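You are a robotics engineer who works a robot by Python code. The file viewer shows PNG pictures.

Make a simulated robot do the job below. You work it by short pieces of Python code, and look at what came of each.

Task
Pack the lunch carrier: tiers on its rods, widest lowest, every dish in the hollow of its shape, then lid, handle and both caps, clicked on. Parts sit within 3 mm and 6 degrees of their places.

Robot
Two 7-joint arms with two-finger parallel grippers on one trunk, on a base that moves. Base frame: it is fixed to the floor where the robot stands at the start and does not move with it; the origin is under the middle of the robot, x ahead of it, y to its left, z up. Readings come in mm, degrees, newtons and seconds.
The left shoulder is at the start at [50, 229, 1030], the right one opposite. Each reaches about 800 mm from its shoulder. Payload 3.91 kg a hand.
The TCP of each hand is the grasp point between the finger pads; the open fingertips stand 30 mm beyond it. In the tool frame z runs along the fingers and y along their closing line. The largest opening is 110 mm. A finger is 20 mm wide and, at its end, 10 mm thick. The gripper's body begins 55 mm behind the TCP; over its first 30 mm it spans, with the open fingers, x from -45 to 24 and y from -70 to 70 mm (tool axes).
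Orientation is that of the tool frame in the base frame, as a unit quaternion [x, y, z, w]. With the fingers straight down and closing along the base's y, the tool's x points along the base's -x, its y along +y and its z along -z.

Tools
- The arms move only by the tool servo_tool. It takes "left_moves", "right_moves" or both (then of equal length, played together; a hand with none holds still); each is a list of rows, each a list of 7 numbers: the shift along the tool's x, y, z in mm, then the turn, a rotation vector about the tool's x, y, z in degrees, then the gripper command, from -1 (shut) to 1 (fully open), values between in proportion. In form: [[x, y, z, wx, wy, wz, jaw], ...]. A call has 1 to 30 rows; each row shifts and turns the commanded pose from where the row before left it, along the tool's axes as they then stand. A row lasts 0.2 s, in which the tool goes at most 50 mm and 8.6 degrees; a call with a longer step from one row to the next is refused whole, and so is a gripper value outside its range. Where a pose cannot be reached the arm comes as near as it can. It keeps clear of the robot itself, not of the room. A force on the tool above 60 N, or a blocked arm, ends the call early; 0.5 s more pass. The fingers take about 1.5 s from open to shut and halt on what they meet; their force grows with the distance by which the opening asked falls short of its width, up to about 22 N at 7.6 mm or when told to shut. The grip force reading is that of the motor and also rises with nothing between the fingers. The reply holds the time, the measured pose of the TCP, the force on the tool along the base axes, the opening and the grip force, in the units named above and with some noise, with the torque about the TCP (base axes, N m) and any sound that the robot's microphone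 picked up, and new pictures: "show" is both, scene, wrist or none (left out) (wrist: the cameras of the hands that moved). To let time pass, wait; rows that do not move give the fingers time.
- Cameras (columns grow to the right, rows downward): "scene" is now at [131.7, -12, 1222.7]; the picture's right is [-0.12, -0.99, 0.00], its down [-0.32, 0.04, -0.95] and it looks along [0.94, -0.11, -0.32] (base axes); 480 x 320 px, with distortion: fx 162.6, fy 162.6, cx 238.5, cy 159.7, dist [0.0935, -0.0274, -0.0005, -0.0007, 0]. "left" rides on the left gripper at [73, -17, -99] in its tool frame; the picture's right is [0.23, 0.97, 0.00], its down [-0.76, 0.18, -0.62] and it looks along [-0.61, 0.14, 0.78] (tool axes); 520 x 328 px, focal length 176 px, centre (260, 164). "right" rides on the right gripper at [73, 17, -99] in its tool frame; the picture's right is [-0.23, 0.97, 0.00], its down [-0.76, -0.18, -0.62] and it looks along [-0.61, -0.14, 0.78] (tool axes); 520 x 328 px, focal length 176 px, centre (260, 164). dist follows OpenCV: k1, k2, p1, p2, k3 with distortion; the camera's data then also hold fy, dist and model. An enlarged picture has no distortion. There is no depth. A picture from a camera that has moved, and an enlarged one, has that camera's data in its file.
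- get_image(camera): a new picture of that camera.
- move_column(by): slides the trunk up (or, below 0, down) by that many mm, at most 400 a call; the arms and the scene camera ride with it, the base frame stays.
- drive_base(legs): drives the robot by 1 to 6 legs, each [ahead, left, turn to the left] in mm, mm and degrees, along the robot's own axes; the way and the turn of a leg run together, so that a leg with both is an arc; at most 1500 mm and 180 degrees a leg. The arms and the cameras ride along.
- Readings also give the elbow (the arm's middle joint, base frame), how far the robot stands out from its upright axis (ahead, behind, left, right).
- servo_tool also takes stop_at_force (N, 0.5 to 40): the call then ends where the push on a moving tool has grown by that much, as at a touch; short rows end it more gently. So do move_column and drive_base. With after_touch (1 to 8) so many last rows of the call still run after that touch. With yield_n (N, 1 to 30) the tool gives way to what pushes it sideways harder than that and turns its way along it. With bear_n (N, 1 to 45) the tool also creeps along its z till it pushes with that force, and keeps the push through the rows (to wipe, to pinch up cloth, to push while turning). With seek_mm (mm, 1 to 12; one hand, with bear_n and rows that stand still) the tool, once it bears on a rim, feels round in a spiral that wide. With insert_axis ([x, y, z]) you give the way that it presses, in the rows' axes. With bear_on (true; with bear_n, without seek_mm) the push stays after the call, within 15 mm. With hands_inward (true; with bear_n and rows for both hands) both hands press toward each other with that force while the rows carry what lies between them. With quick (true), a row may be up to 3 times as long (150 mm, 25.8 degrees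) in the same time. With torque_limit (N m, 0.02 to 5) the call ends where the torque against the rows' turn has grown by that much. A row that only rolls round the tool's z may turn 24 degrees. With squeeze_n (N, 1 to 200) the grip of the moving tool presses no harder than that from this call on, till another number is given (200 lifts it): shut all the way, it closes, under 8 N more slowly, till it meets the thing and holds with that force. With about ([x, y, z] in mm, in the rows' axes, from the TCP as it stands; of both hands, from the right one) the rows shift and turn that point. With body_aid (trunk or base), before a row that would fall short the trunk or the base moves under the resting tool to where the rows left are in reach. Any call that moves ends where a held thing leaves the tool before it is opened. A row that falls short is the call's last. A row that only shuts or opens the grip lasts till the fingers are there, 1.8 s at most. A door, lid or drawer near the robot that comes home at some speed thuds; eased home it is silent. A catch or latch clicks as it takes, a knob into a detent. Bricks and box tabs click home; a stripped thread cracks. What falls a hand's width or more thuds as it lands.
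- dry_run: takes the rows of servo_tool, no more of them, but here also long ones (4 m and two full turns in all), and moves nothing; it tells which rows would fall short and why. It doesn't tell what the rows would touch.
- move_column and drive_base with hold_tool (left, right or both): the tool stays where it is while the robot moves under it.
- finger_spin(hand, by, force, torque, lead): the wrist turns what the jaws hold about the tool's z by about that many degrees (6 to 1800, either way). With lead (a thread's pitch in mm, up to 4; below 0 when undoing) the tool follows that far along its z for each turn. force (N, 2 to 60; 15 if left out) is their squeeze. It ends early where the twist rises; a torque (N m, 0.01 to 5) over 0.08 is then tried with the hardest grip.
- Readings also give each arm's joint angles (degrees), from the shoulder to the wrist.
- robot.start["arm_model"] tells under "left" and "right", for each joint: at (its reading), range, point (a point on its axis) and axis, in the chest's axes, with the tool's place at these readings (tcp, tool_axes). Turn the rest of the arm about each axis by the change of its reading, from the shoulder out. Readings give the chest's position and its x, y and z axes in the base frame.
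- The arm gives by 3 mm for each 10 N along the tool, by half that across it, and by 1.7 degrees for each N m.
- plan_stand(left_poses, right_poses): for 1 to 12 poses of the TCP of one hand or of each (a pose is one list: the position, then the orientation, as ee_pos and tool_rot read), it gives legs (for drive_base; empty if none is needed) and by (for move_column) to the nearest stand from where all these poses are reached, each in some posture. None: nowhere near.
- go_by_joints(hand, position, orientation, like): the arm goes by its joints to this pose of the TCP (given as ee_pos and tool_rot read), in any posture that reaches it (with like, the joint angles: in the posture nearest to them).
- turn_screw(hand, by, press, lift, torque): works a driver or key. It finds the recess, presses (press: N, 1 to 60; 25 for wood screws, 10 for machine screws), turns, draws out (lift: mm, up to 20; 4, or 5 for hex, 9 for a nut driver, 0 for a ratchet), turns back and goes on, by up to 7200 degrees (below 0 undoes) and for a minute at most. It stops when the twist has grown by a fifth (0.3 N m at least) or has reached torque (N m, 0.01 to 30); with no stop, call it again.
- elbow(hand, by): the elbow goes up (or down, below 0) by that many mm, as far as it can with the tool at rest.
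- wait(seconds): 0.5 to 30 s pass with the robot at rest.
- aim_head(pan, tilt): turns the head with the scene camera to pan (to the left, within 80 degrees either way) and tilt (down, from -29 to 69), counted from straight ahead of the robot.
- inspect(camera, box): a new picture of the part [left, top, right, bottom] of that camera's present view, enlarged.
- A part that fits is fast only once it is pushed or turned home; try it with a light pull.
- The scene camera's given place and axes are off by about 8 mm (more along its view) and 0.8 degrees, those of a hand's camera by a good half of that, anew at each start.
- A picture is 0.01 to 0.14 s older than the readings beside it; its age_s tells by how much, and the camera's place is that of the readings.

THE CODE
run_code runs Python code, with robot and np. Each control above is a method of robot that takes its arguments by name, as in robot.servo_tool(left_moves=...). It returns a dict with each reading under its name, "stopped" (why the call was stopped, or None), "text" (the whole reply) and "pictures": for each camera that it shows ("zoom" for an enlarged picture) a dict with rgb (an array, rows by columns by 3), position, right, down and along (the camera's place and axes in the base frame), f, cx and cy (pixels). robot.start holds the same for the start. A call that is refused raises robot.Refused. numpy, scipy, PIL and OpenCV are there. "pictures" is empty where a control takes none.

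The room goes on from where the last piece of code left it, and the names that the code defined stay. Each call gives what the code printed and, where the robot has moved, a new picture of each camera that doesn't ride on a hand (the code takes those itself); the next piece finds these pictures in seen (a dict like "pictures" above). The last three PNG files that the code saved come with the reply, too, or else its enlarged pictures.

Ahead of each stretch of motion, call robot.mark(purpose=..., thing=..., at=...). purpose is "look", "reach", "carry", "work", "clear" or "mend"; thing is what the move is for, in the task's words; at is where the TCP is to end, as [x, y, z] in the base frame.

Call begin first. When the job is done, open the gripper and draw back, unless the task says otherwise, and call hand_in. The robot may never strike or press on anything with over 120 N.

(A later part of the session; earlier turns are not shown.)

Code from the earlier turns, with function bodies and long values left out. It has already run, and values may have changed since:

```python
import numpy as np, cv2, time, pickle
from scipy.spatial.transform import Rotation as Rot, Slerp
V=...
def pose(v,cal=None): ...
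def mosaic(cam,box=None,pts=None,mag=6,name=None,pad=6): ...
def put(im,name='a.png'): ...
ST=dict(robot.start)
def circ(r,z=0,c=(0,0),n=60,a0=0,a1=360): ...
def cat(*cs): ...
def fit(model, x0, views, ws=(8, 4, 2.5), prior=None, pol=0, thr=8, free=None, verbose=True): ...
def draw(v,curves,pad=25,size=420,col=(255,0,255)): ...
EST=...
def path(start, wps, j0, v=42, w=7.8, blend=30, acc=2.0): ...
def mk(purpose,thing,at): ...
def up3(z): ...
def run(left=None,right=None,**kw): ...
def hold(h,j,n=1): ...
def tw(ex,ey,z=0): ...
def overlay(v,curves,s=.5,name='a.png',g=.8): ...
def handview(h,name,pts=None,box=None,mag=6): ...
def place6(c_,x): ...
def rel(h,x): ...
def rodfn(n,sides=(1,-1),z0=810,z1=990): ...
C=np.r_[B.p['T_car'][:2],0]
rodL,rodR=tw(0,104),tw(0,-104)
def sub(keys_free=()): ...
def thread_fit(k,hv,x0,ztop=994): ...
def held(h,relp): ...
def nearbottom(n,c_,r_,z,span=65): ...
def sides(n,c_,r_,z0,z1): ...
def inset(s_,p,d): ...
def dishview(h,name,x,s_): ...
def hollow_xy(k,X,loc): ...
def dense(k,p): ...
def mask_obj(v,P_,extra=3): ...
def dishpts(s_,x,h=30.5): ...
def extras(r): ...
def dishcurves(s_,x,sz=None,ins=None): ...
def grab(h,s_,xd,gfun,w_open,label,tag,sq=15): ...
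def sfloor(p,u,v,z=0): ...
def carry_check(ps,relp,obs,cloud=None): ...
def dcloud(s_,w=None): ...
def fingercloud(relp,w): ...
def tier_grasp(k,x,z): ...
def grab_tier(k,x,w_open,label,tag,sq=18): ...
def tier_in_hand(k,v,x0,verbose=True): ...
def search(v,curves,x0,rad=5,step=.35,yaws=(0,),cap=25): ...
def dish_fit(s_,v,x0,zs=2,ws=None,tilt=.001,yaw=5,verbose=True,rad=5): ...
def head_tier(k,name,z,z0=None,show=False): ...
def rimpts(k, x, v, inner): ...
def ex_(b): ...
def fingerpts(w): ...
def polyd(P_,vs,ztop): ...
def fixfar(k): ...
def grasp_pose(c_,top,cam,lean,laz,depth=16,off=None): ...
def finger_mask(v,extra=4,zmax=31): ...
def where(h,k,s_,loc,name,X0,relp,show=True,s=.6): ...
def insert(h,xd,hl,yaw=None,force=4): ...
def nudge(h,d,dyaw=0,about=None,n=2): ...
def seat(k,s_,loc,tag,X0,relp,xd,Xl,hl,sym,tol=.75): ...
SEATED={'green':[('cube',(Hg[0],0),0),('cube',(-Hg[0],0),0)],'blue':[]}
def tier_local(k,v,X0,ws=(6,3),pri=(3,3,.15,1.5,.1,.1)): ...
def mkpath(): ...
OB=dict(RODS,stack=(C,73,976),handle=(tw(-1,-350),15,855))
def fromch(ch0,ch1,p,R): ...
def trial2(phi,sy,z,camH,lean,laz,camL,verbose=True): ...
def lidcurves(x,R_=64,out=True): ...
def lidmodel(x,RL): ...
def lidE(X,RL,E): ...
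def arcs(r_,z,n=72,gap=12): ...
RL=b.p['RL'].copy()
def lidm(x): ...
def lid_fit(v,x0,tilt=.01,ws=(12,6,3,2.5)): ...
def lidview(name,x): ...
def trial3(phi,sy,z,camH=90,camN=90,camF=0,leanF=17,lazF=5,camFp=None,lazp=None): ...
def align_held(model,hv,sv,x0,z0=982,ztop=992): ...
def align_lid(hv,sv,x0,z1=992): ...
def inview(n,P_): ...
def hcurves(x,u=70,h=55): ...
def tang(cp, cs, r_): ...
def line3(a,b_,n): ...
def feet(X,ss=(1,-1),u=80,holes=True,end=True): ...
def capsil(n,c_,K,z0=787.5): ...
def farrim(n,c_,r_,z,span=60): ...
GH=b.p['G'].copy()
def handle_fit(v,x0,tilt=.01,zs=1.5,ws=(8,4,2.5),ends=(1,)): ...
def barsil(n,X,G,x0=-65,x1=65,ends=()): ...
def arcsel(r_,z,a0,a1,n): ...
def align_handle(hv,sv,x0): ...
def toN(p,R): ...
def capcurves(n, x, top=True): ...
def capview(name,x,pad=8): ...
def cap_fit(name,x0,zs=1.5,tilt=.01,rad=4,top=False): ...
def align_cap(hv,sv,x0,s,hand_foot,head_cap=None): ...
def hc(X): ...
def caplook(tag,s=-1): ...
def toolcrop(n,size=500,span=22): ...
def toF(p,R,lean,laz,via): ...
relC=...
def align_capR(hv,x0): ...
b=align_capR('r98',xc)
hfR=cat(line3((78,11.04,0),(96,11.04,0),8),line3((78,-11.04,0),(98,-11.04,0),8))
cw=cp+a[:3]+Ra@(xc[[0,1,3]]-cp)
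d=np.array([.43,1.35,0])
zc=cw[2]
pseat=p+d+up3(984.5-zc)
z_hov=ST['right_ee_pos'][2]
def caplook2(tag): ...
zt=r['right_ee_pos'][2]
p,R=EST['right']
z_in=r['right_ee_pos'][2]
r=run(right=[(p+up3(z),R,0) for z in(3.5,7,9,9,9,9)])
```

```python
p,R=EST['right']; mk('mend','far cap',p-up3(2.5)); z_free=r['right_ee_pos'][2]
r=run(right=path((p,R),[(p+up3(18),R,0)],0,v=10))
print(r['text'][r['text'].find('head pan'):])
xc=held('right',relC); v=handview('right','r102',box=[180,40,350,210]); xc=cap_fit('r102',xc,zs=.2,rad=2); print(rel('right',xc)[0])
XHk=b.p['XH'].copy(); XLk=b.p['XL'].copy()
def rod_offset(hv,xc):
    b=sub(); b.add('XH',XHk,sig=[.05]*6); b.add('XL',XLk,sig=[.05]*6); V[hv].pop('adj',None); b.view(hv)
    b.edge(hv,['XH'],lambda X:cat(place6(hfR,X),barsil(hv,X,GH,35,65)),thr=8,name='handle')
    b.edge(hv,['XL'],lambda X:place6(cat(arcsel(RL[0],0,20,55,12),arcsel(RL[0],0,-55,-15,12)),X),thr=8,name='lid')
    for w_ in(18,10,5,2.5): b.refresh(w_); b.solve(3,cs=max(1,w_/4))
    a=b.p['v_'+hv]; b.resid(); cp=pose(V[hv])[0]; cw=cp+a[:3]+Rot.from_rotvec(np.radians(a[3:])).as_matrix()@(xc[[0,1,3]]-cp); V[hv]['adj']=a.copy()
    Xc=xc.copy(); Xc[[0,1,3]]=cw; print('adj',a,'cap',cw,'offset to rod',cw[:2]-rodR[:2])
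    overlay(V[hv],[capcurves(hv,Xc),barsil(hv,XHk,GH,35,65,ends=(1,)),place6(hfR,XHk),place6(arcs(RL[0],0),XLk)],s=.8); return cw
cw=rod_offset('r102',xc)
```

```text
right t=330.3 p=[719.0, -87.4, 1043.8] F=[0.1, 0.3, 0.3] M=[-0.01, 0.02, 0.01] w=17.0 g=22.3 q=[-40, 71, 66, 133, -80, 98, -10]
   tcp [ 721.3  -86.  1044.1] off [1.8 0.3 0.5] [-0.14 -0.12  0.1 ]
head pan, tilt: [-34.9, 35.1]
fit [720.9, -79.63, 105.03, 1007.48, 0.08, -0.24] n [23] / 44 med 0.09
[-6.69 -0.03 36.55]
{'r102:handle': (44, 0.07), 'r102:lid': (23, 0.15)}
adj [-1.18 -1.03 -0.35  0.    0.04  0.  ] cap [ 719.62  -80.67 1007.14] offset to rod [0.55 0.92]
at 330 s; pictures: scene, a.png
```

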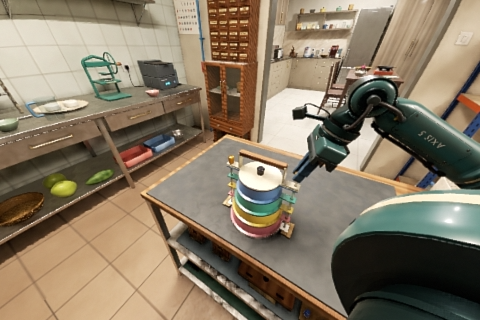

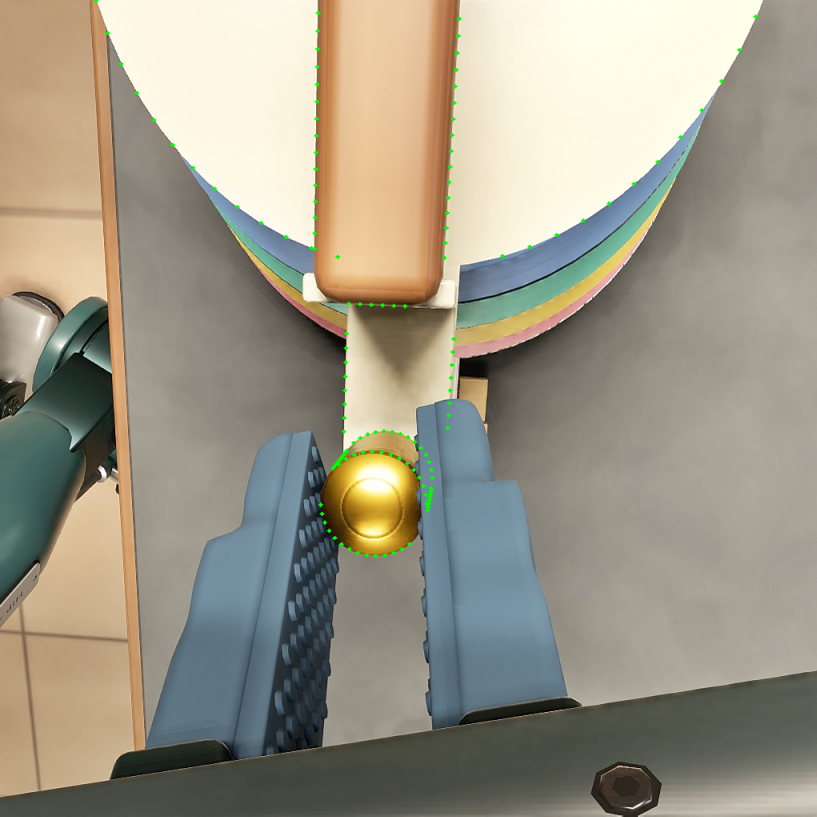

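```python
for n in('s95','s98'):
    V[n]['adj']=b.p['v_'+n].copy()
    x=fit(lambda x,v:[capcurves(n,x,False)+(0,)],np.r_[rodL[:2],0,985,0,0],[V[n]],ws=(5,3,2.5),thr=8,prior=[.1,.1,.001,3,.01,.01])
put(draw(V['s95'],[capcurves('s95',x,False),feet(XHk,(-1,))],size=700,pad=8,col=(0,255,0)),'a.png')
```

```text
fit [755.43, 123.4, -0.0, 985.43, -0.0, -0.0] n [44] / 44 med 0.26
fit [755.43, 123.28, -0.0, 985.4, -0.0, -0.0] n [44] / 44 med 0.19
at 330 s; pictures: a.png
```

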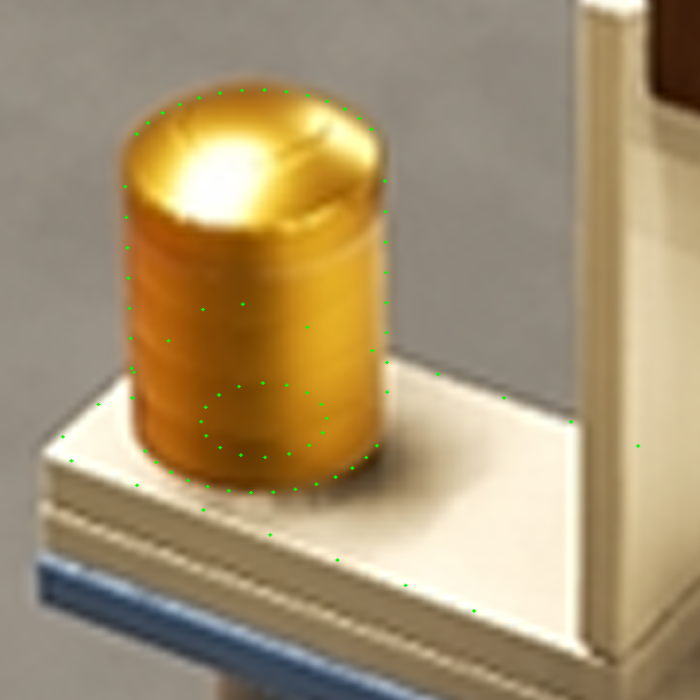

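```python
p,R=EST['right']; d=np.r_[-(cw[:2]-rodR[:2])*.9,0]; zc=cw[2]; z_hov=ST['right_ee_pos'][2]
mk('mend','far cap',p+d+up3(985.4-zc))
r=run(right=[(p+d+up3(z-zc),R,0) for z in(1005,1002,999,996,993,990.5,988,986,984,982.5)],stop_at_force=5)
zr=zc+r['right_ee_pos'][2]-z_hov; print('cap foot z by readings',zr)
if zr<990:
    p,R=EST['right']; mk('work','press the far cap home',p-up3(1.5))
    r=run(right=[(p-up3(z),R,0) for z in(1.5,3,4.5,6,7.5,9,10.5,12)],stop_at_force=19)
    print(r['text'][r['text'].find('head pan'):]); print('cap foot z by readings',zc+r['right_ee_pos'][2]-z_hov)
caplook2('103')
xc=held('right',relC); v=handview('right','r104',box=[180,40,350,210]); xc=cap_fit('r104',xc,zs=.2,rad=2); print(rel('right',xc)[0])
```

```text
STOPPED: stopped in row 9 (right hand): the force on the tool changed by as much as was asked; the comma
right t=332.7 p=[718.7, -87.5, 1023.6] F=[1.5, 1.6, 0.8] M=[-0.01, 0.0, -0.03] w=17.0 g=22.0 q=[-41, 69, 64, 134, -83, 96, -11]
   tcp [ 718.9  -87.8 1023.7] off [-1.9 -1.   4.2] [0.04 0.12 0.01]
cap foot z by readings 986.9381308582206
 extra: {'heard': 'snap'}
right t=334.6 p=[718.7, -87.3, 1019.7] F=[2.0, 0.3, 16.1] M=[0.07, 0.06, -0.02] w=17.3 g=21.3 q=[-41, 68, 63, 134, -84, 95, -12]
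   tcp [ 719.3  -87.  1018.6] off [0.4 0.8 6.9] [ 0.53 -0.39 -0.01]
head pan, tilt: [-34.9, 35.1]
heard: snap
cap foot z by readings 983.0381308582207
fit [718.82, -80.51, 105.04, 984.72, 0.66, -0.51] n [21] / 44 med 0.14
[-5.94 -0.22 33.96]
at 335 s; pictures: scene, a.png
```

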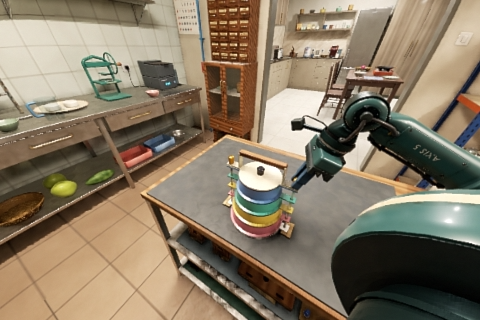

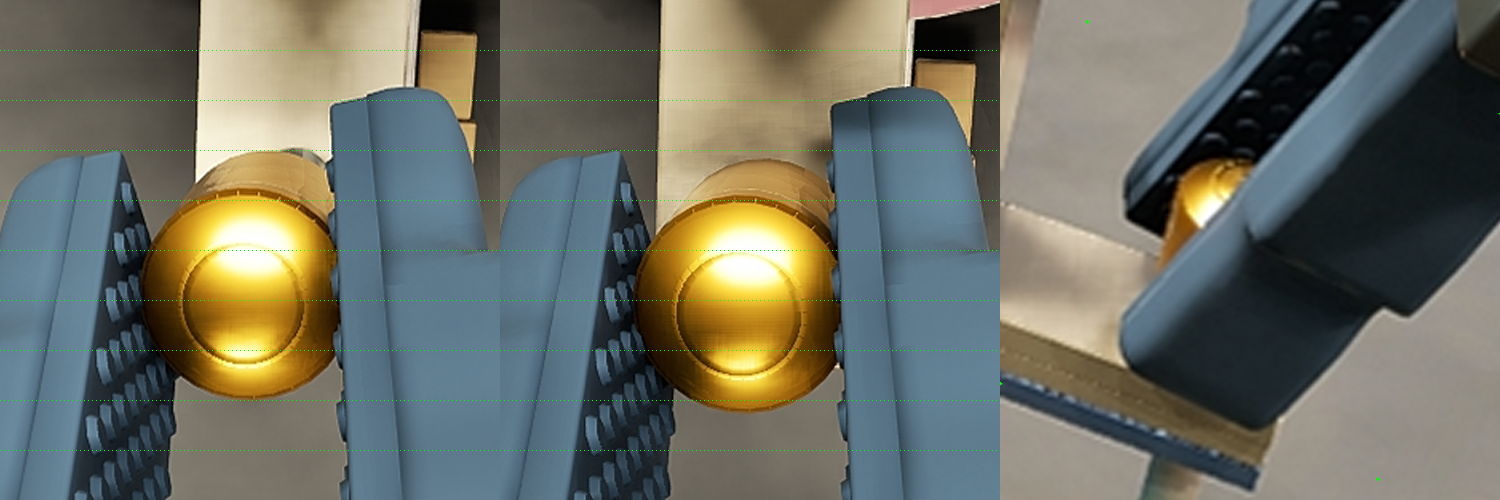

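```python
p,R=EST['right']; mk('work','light pull on the far cap',p+up3(1)); F0=r['right_ft_force'][2]; z_in=r['right_ee_pos'][2]
r=run(right=[(p+up3(z),R,0) for z in(2.8,5.4,5.4,5.4,5.4)]); F1=r['right_ft_force'][2]; k_=(F0-F1)/5.4; print('stiffness',k_,r.get('heard'))
if 'heard' not in r and F1>-1.8:
    dz=float(np.clip((F1+2.1)/max(k_,2.5),.3,2.2)); p,R=EST['right']; print('up',dz)
    r=run(right=[(p+up3(dz),R,0)]*5); print(r.get('heard'),'dz',r['right_ee_pos'][2]-z_in)
caplook2('105')
```

```text
right t=335.7 p=[718.8, -87.2, 1019.8] F=[3.5, -1.0, 4.2] M=[0.11, -0.03, 0.02] w=16.9 g=21.9 q=[-41, 68, 63, 134, -84, 95, -11]
   tcp [ 719.9  -86.6 1018. ] off [ 0.7  0.4 -6. ] [-0.3   0.27 -0.12]
stiffness 2.203703703703704 None
up 2.2
right t=336.8 p=[718.8, -87.1, 1019.8] F=[3.0, -0.5, -0.5] M=[0.08, -0.13, -0.01] w=16.9 g=22.3 q=[-41, 68, 63, 134, -84, 95, -11]
   tcp [ 720.   -87.4 1018.2] off [ 0.  -0.8 -2. ] [-0.28  0.13  0.15]
None dz 0.09999999999990905
at 337 s; pictures: scene, a.png
```

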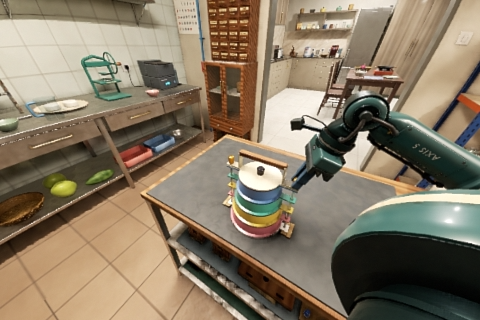

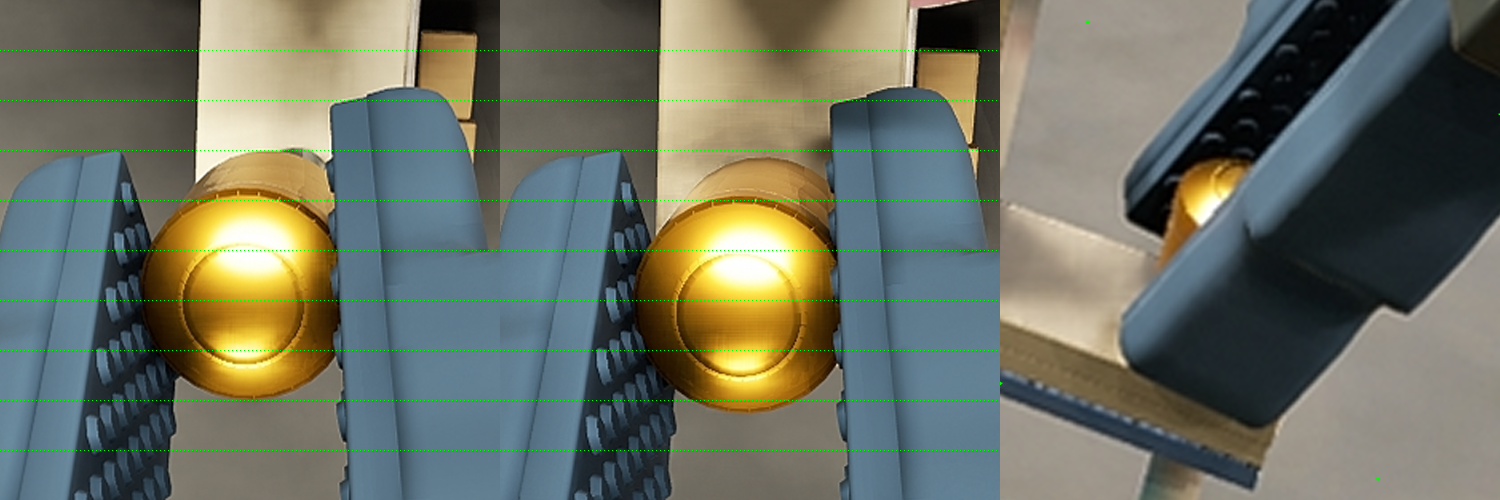

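```python
p,R=EST['right']
r=run(right=[(p+up3(z),R,0) for z in(.4,.8,.8,.8,.8)],stop_at_force=2.5); print(r.get('heard'),'dz',r['right_ee_pos'][2]-z_in)
caplook2('106')
```

```text
STOPPED: stopped in row 3 (right hand): the force on the tool changed by as much as was asked; the comma
right t=337.9 p=[718.8, -87.1, 1019.8] F=[0.0, -1.0, -0.6] M=[0.03, -0.07, 0.0] w=16.9 g=22.2 q=[-41, 68, 63, 134, -84, 96, -11]
   tcp [ 719.9  -87.5 1018.2] off [-0.  -0.1 -0.8] [-0.03  0.02  0.01]
None dz 0.09999999999990905
at 338 s; pictures: scene, a.png
```

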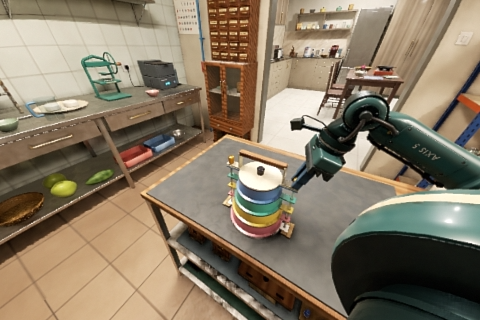

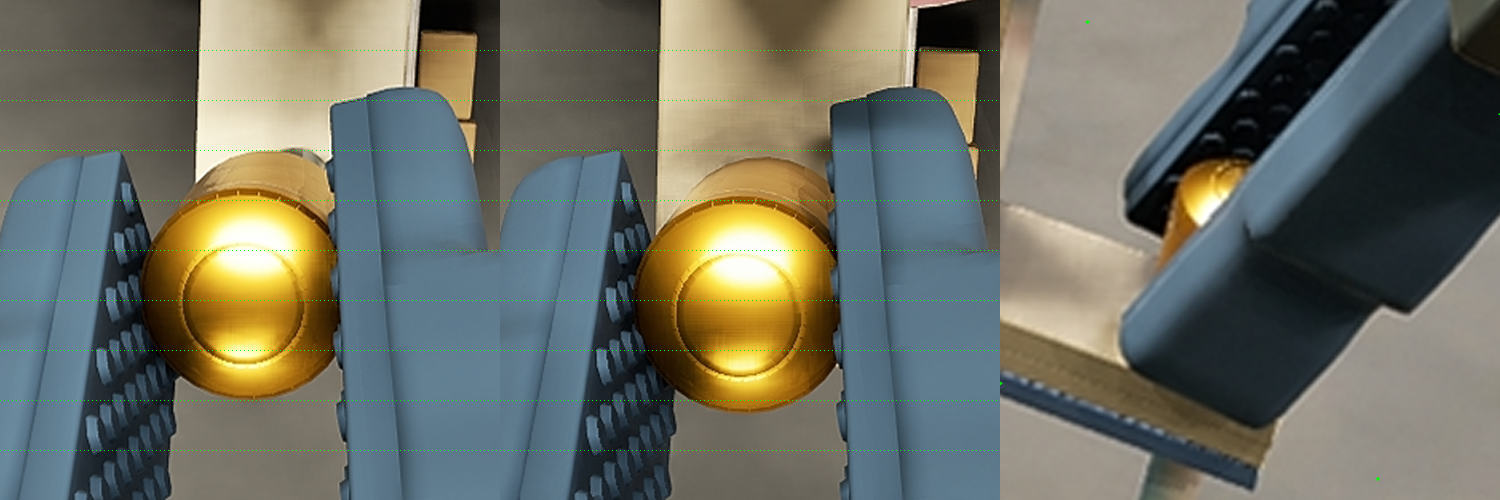

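```python
p,R=EST['right']; away=tw(40,-235,1105); mk('clear','far cap',away)
r=run(right=hold('right',30)); print(r.get('heard'))
p,R=EST['right']
ps=path((p,R),[(p-42*R[:,2],R,32),(away,R,70)],30)
if carry_check(ps,None,OB):
    r=run(right=ps); print(r.get('heard'))
    u=mosaic('scene',pts=np.vstack([circ(135,z,C[:2])[0] for z in(787,1050)]),name='s107',mag=6); overlay(u,[],s=1.4,name='a.png',g=1)
    v=mosaic('right',box=[130,0,390,200],name='r107',mag=4); overlay(v,[],s=.9,name='b.png',g=1)
```

```text
right t=338.4 p=[718.7, -87.1, 1019.8] F=[-0.3, -0.2, -0.3] M=[0.01, 0.04, 0.01] w=29.9 g=0.0 q=[-41, 68, 63, 134, -84, 96, -11]
   tcp [ 719.9  -87.5 1018.2] off [-0. -0.  0.] [0.   0.01 0.02]
None
 sim right 6 rows err 0.1 margin 1 [-61.  59. 105. 124. -67. 114. -28.] elbow [ 612. -466. 1083.]
tool/bar0 59@0, tool/bar1 73@0, tool/rodR 84@0 | j2 [68, 68, 64, 62, 59, 58]
 dry: every row is in reach
right t=340.0 p=[735.0, -217.1, 1105.7] F=[0.6, 0.8, 0.5] M=[0.02, 0.0, 0.0] w=70.0 g=0.1 q=[-58, 59, 104, 124, -67, 115, -27]
   tcp [ 733.9 -217.1 1104.7] off [-1.6  0.4 -0.3] [ 0.32 -0.08 -0.3 ]
None
at 340 s; pictures: scene, a.png, b.png
```

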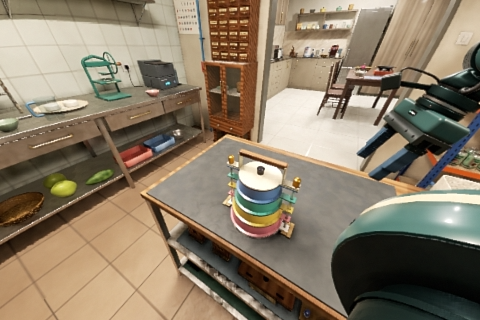

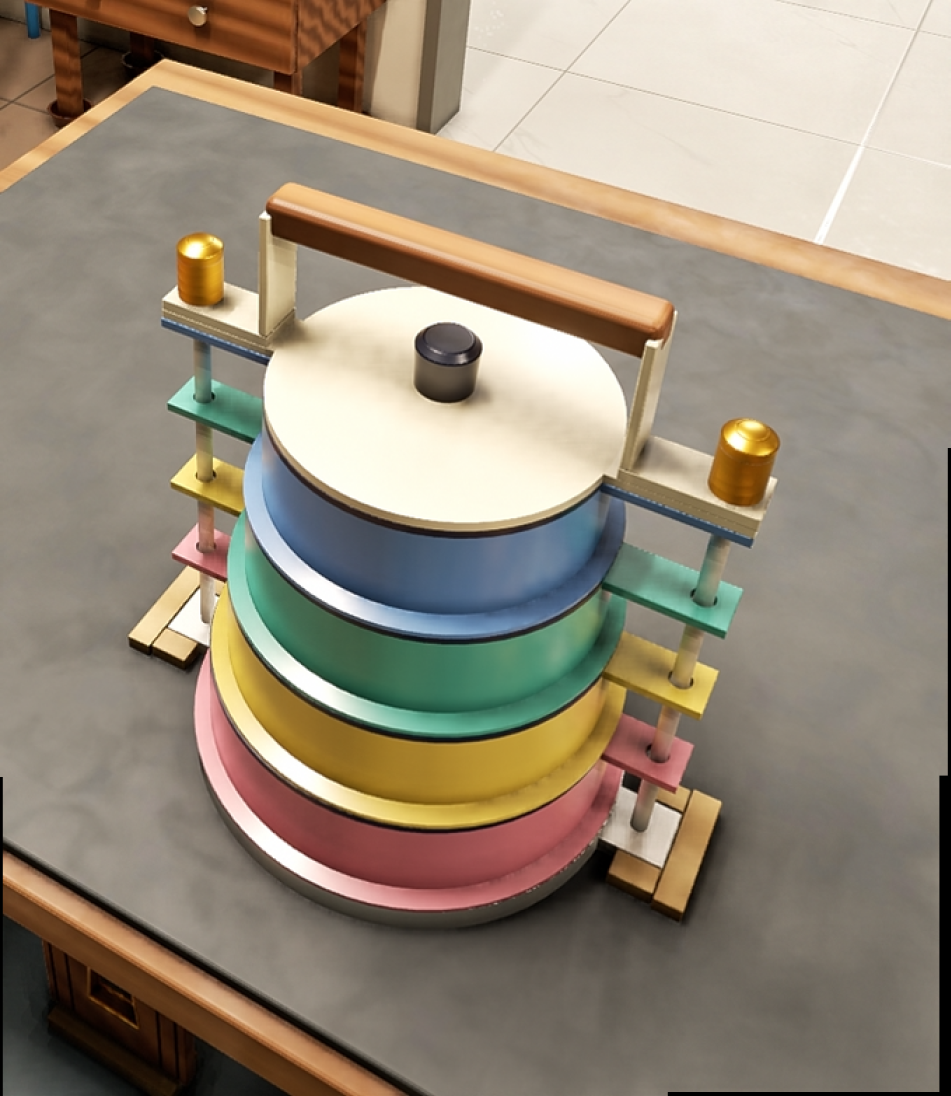

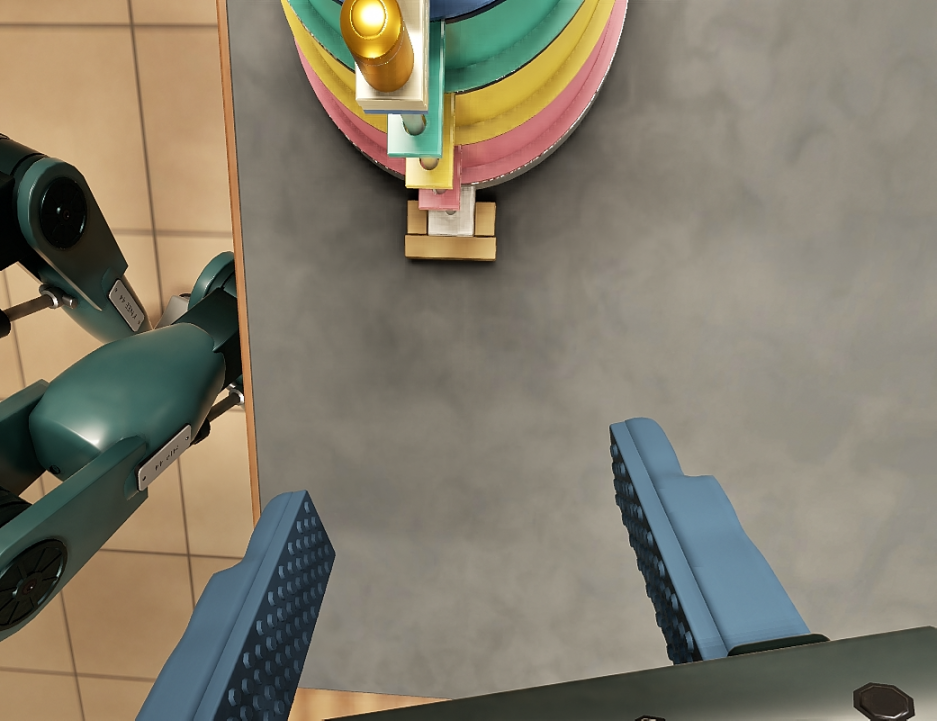

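```python
b=sub(); b.add('XH',XHk,sig=[.5,.5,.2,.5,.05,.05]); b.add('cL',np.r_[rodL[:2],0,985.4,0,0],sig=[.3,.3,.001,3,.01,.01]); b.add('cR',np.r_[rodR[:2],0,985.4,0,0],sig=[.3,.3,.001,3,.01,.01])
n='s107'
b.edge(n,['XH'],lambda X:cat(barsil(n,X,GH,-60,60),place6(cat(line3((78,11.04,0),(92,11.04,0),6),line3((-115.1,-9,0),(-115.1,9,0),5)),X)),thr=12,name='handle')
b.edge(n,['T_car','half','rr'],rodfn(n,z0=810,z1=965),thr=10,name='rod')
for k in('cL','cR'): b.edge(n,[k],lambda X:capcurves(n,X,False),thr=8,name=k)
for w_ in(6,4,2.5): b.refresh(w_); b.solve(3,cs=max(1,w_/4))
b.show(['XH','cL','cR']); b.resid(); print(rodL,rodR)
print({k:len(v_) for k,v_ in SEATED.items()})
u=mosaic('scene',box=[130,125,400,320],name='s108',mag=4); overlay(u,[],s=1,name='a.png',g=1)
put(cv2.resize(robot.get_image(camera='right')['pictures']['right']['rgb'],None,fx=2,fy=2),'b.png')
```

```text
XH [737.86, 20.88, -100.13, 984.58, -0.0, 0.0] +- [0.46, 0.37, 0.15, 0.46, 0.05, 0.05]
cL [755.36, 123.4, -0.0, 985.41, -0.0, -0.0] +- [0.28, 0.2, 0.0, 0.61, 0.01, 0.01]
cR [719.06, -81.69, 0.0, 985.26, 0.0, 0.0] +- [0.3, 0.17, 0.0, 0.63, 0.01, 0.01]
{'s107:handle': (41, 0.06), 's107:rod': (44, 0.22), 's107:cL': (44, 0.24), 's107:cR': (44, 0.19)}
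[755.44 123.21   0.  ] [719.07 -81.59   0.  ]
{'green': 3, 'blue': 2}
at 340 s; pictures: a.png, b.png
```

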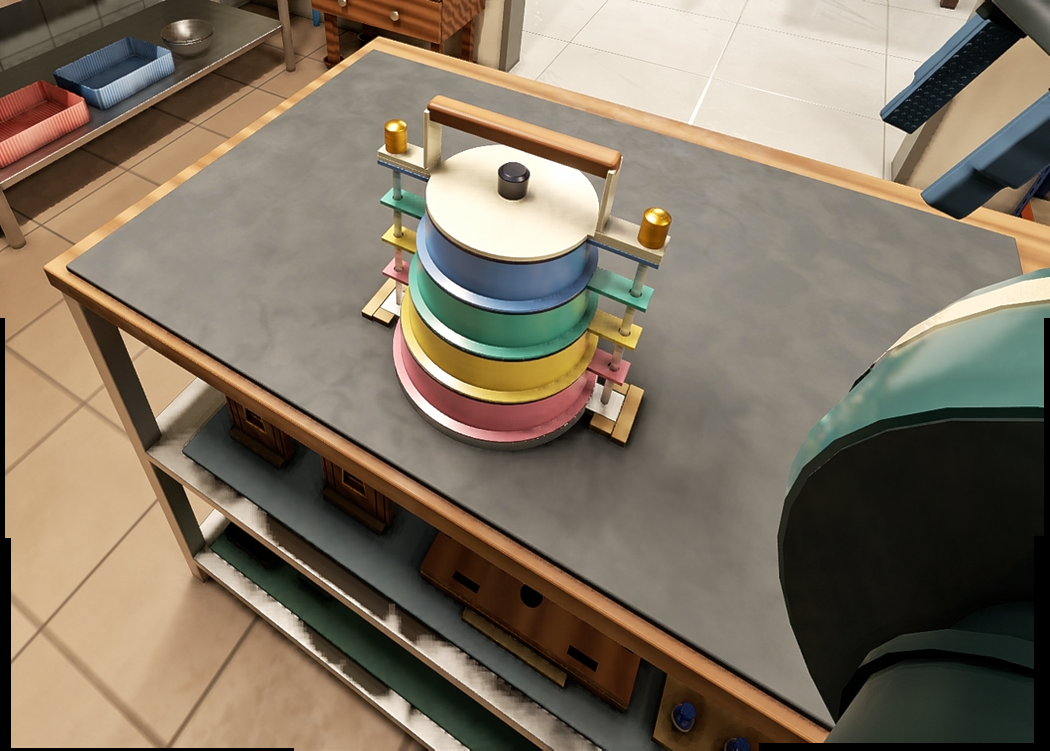

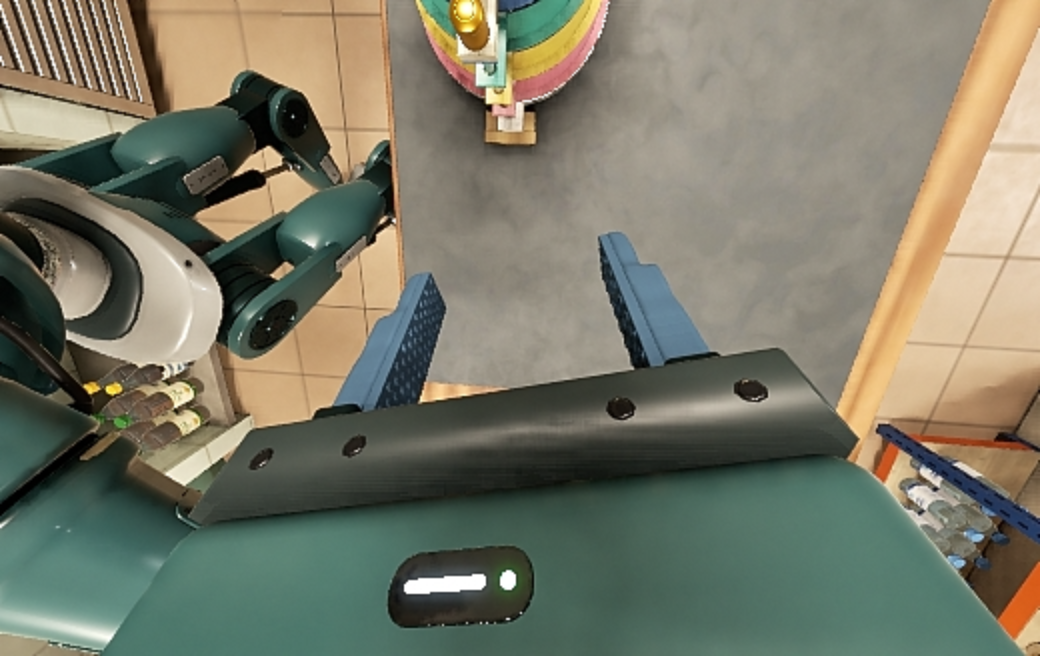

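Request:
hand_in()

```text
Handed in.
```

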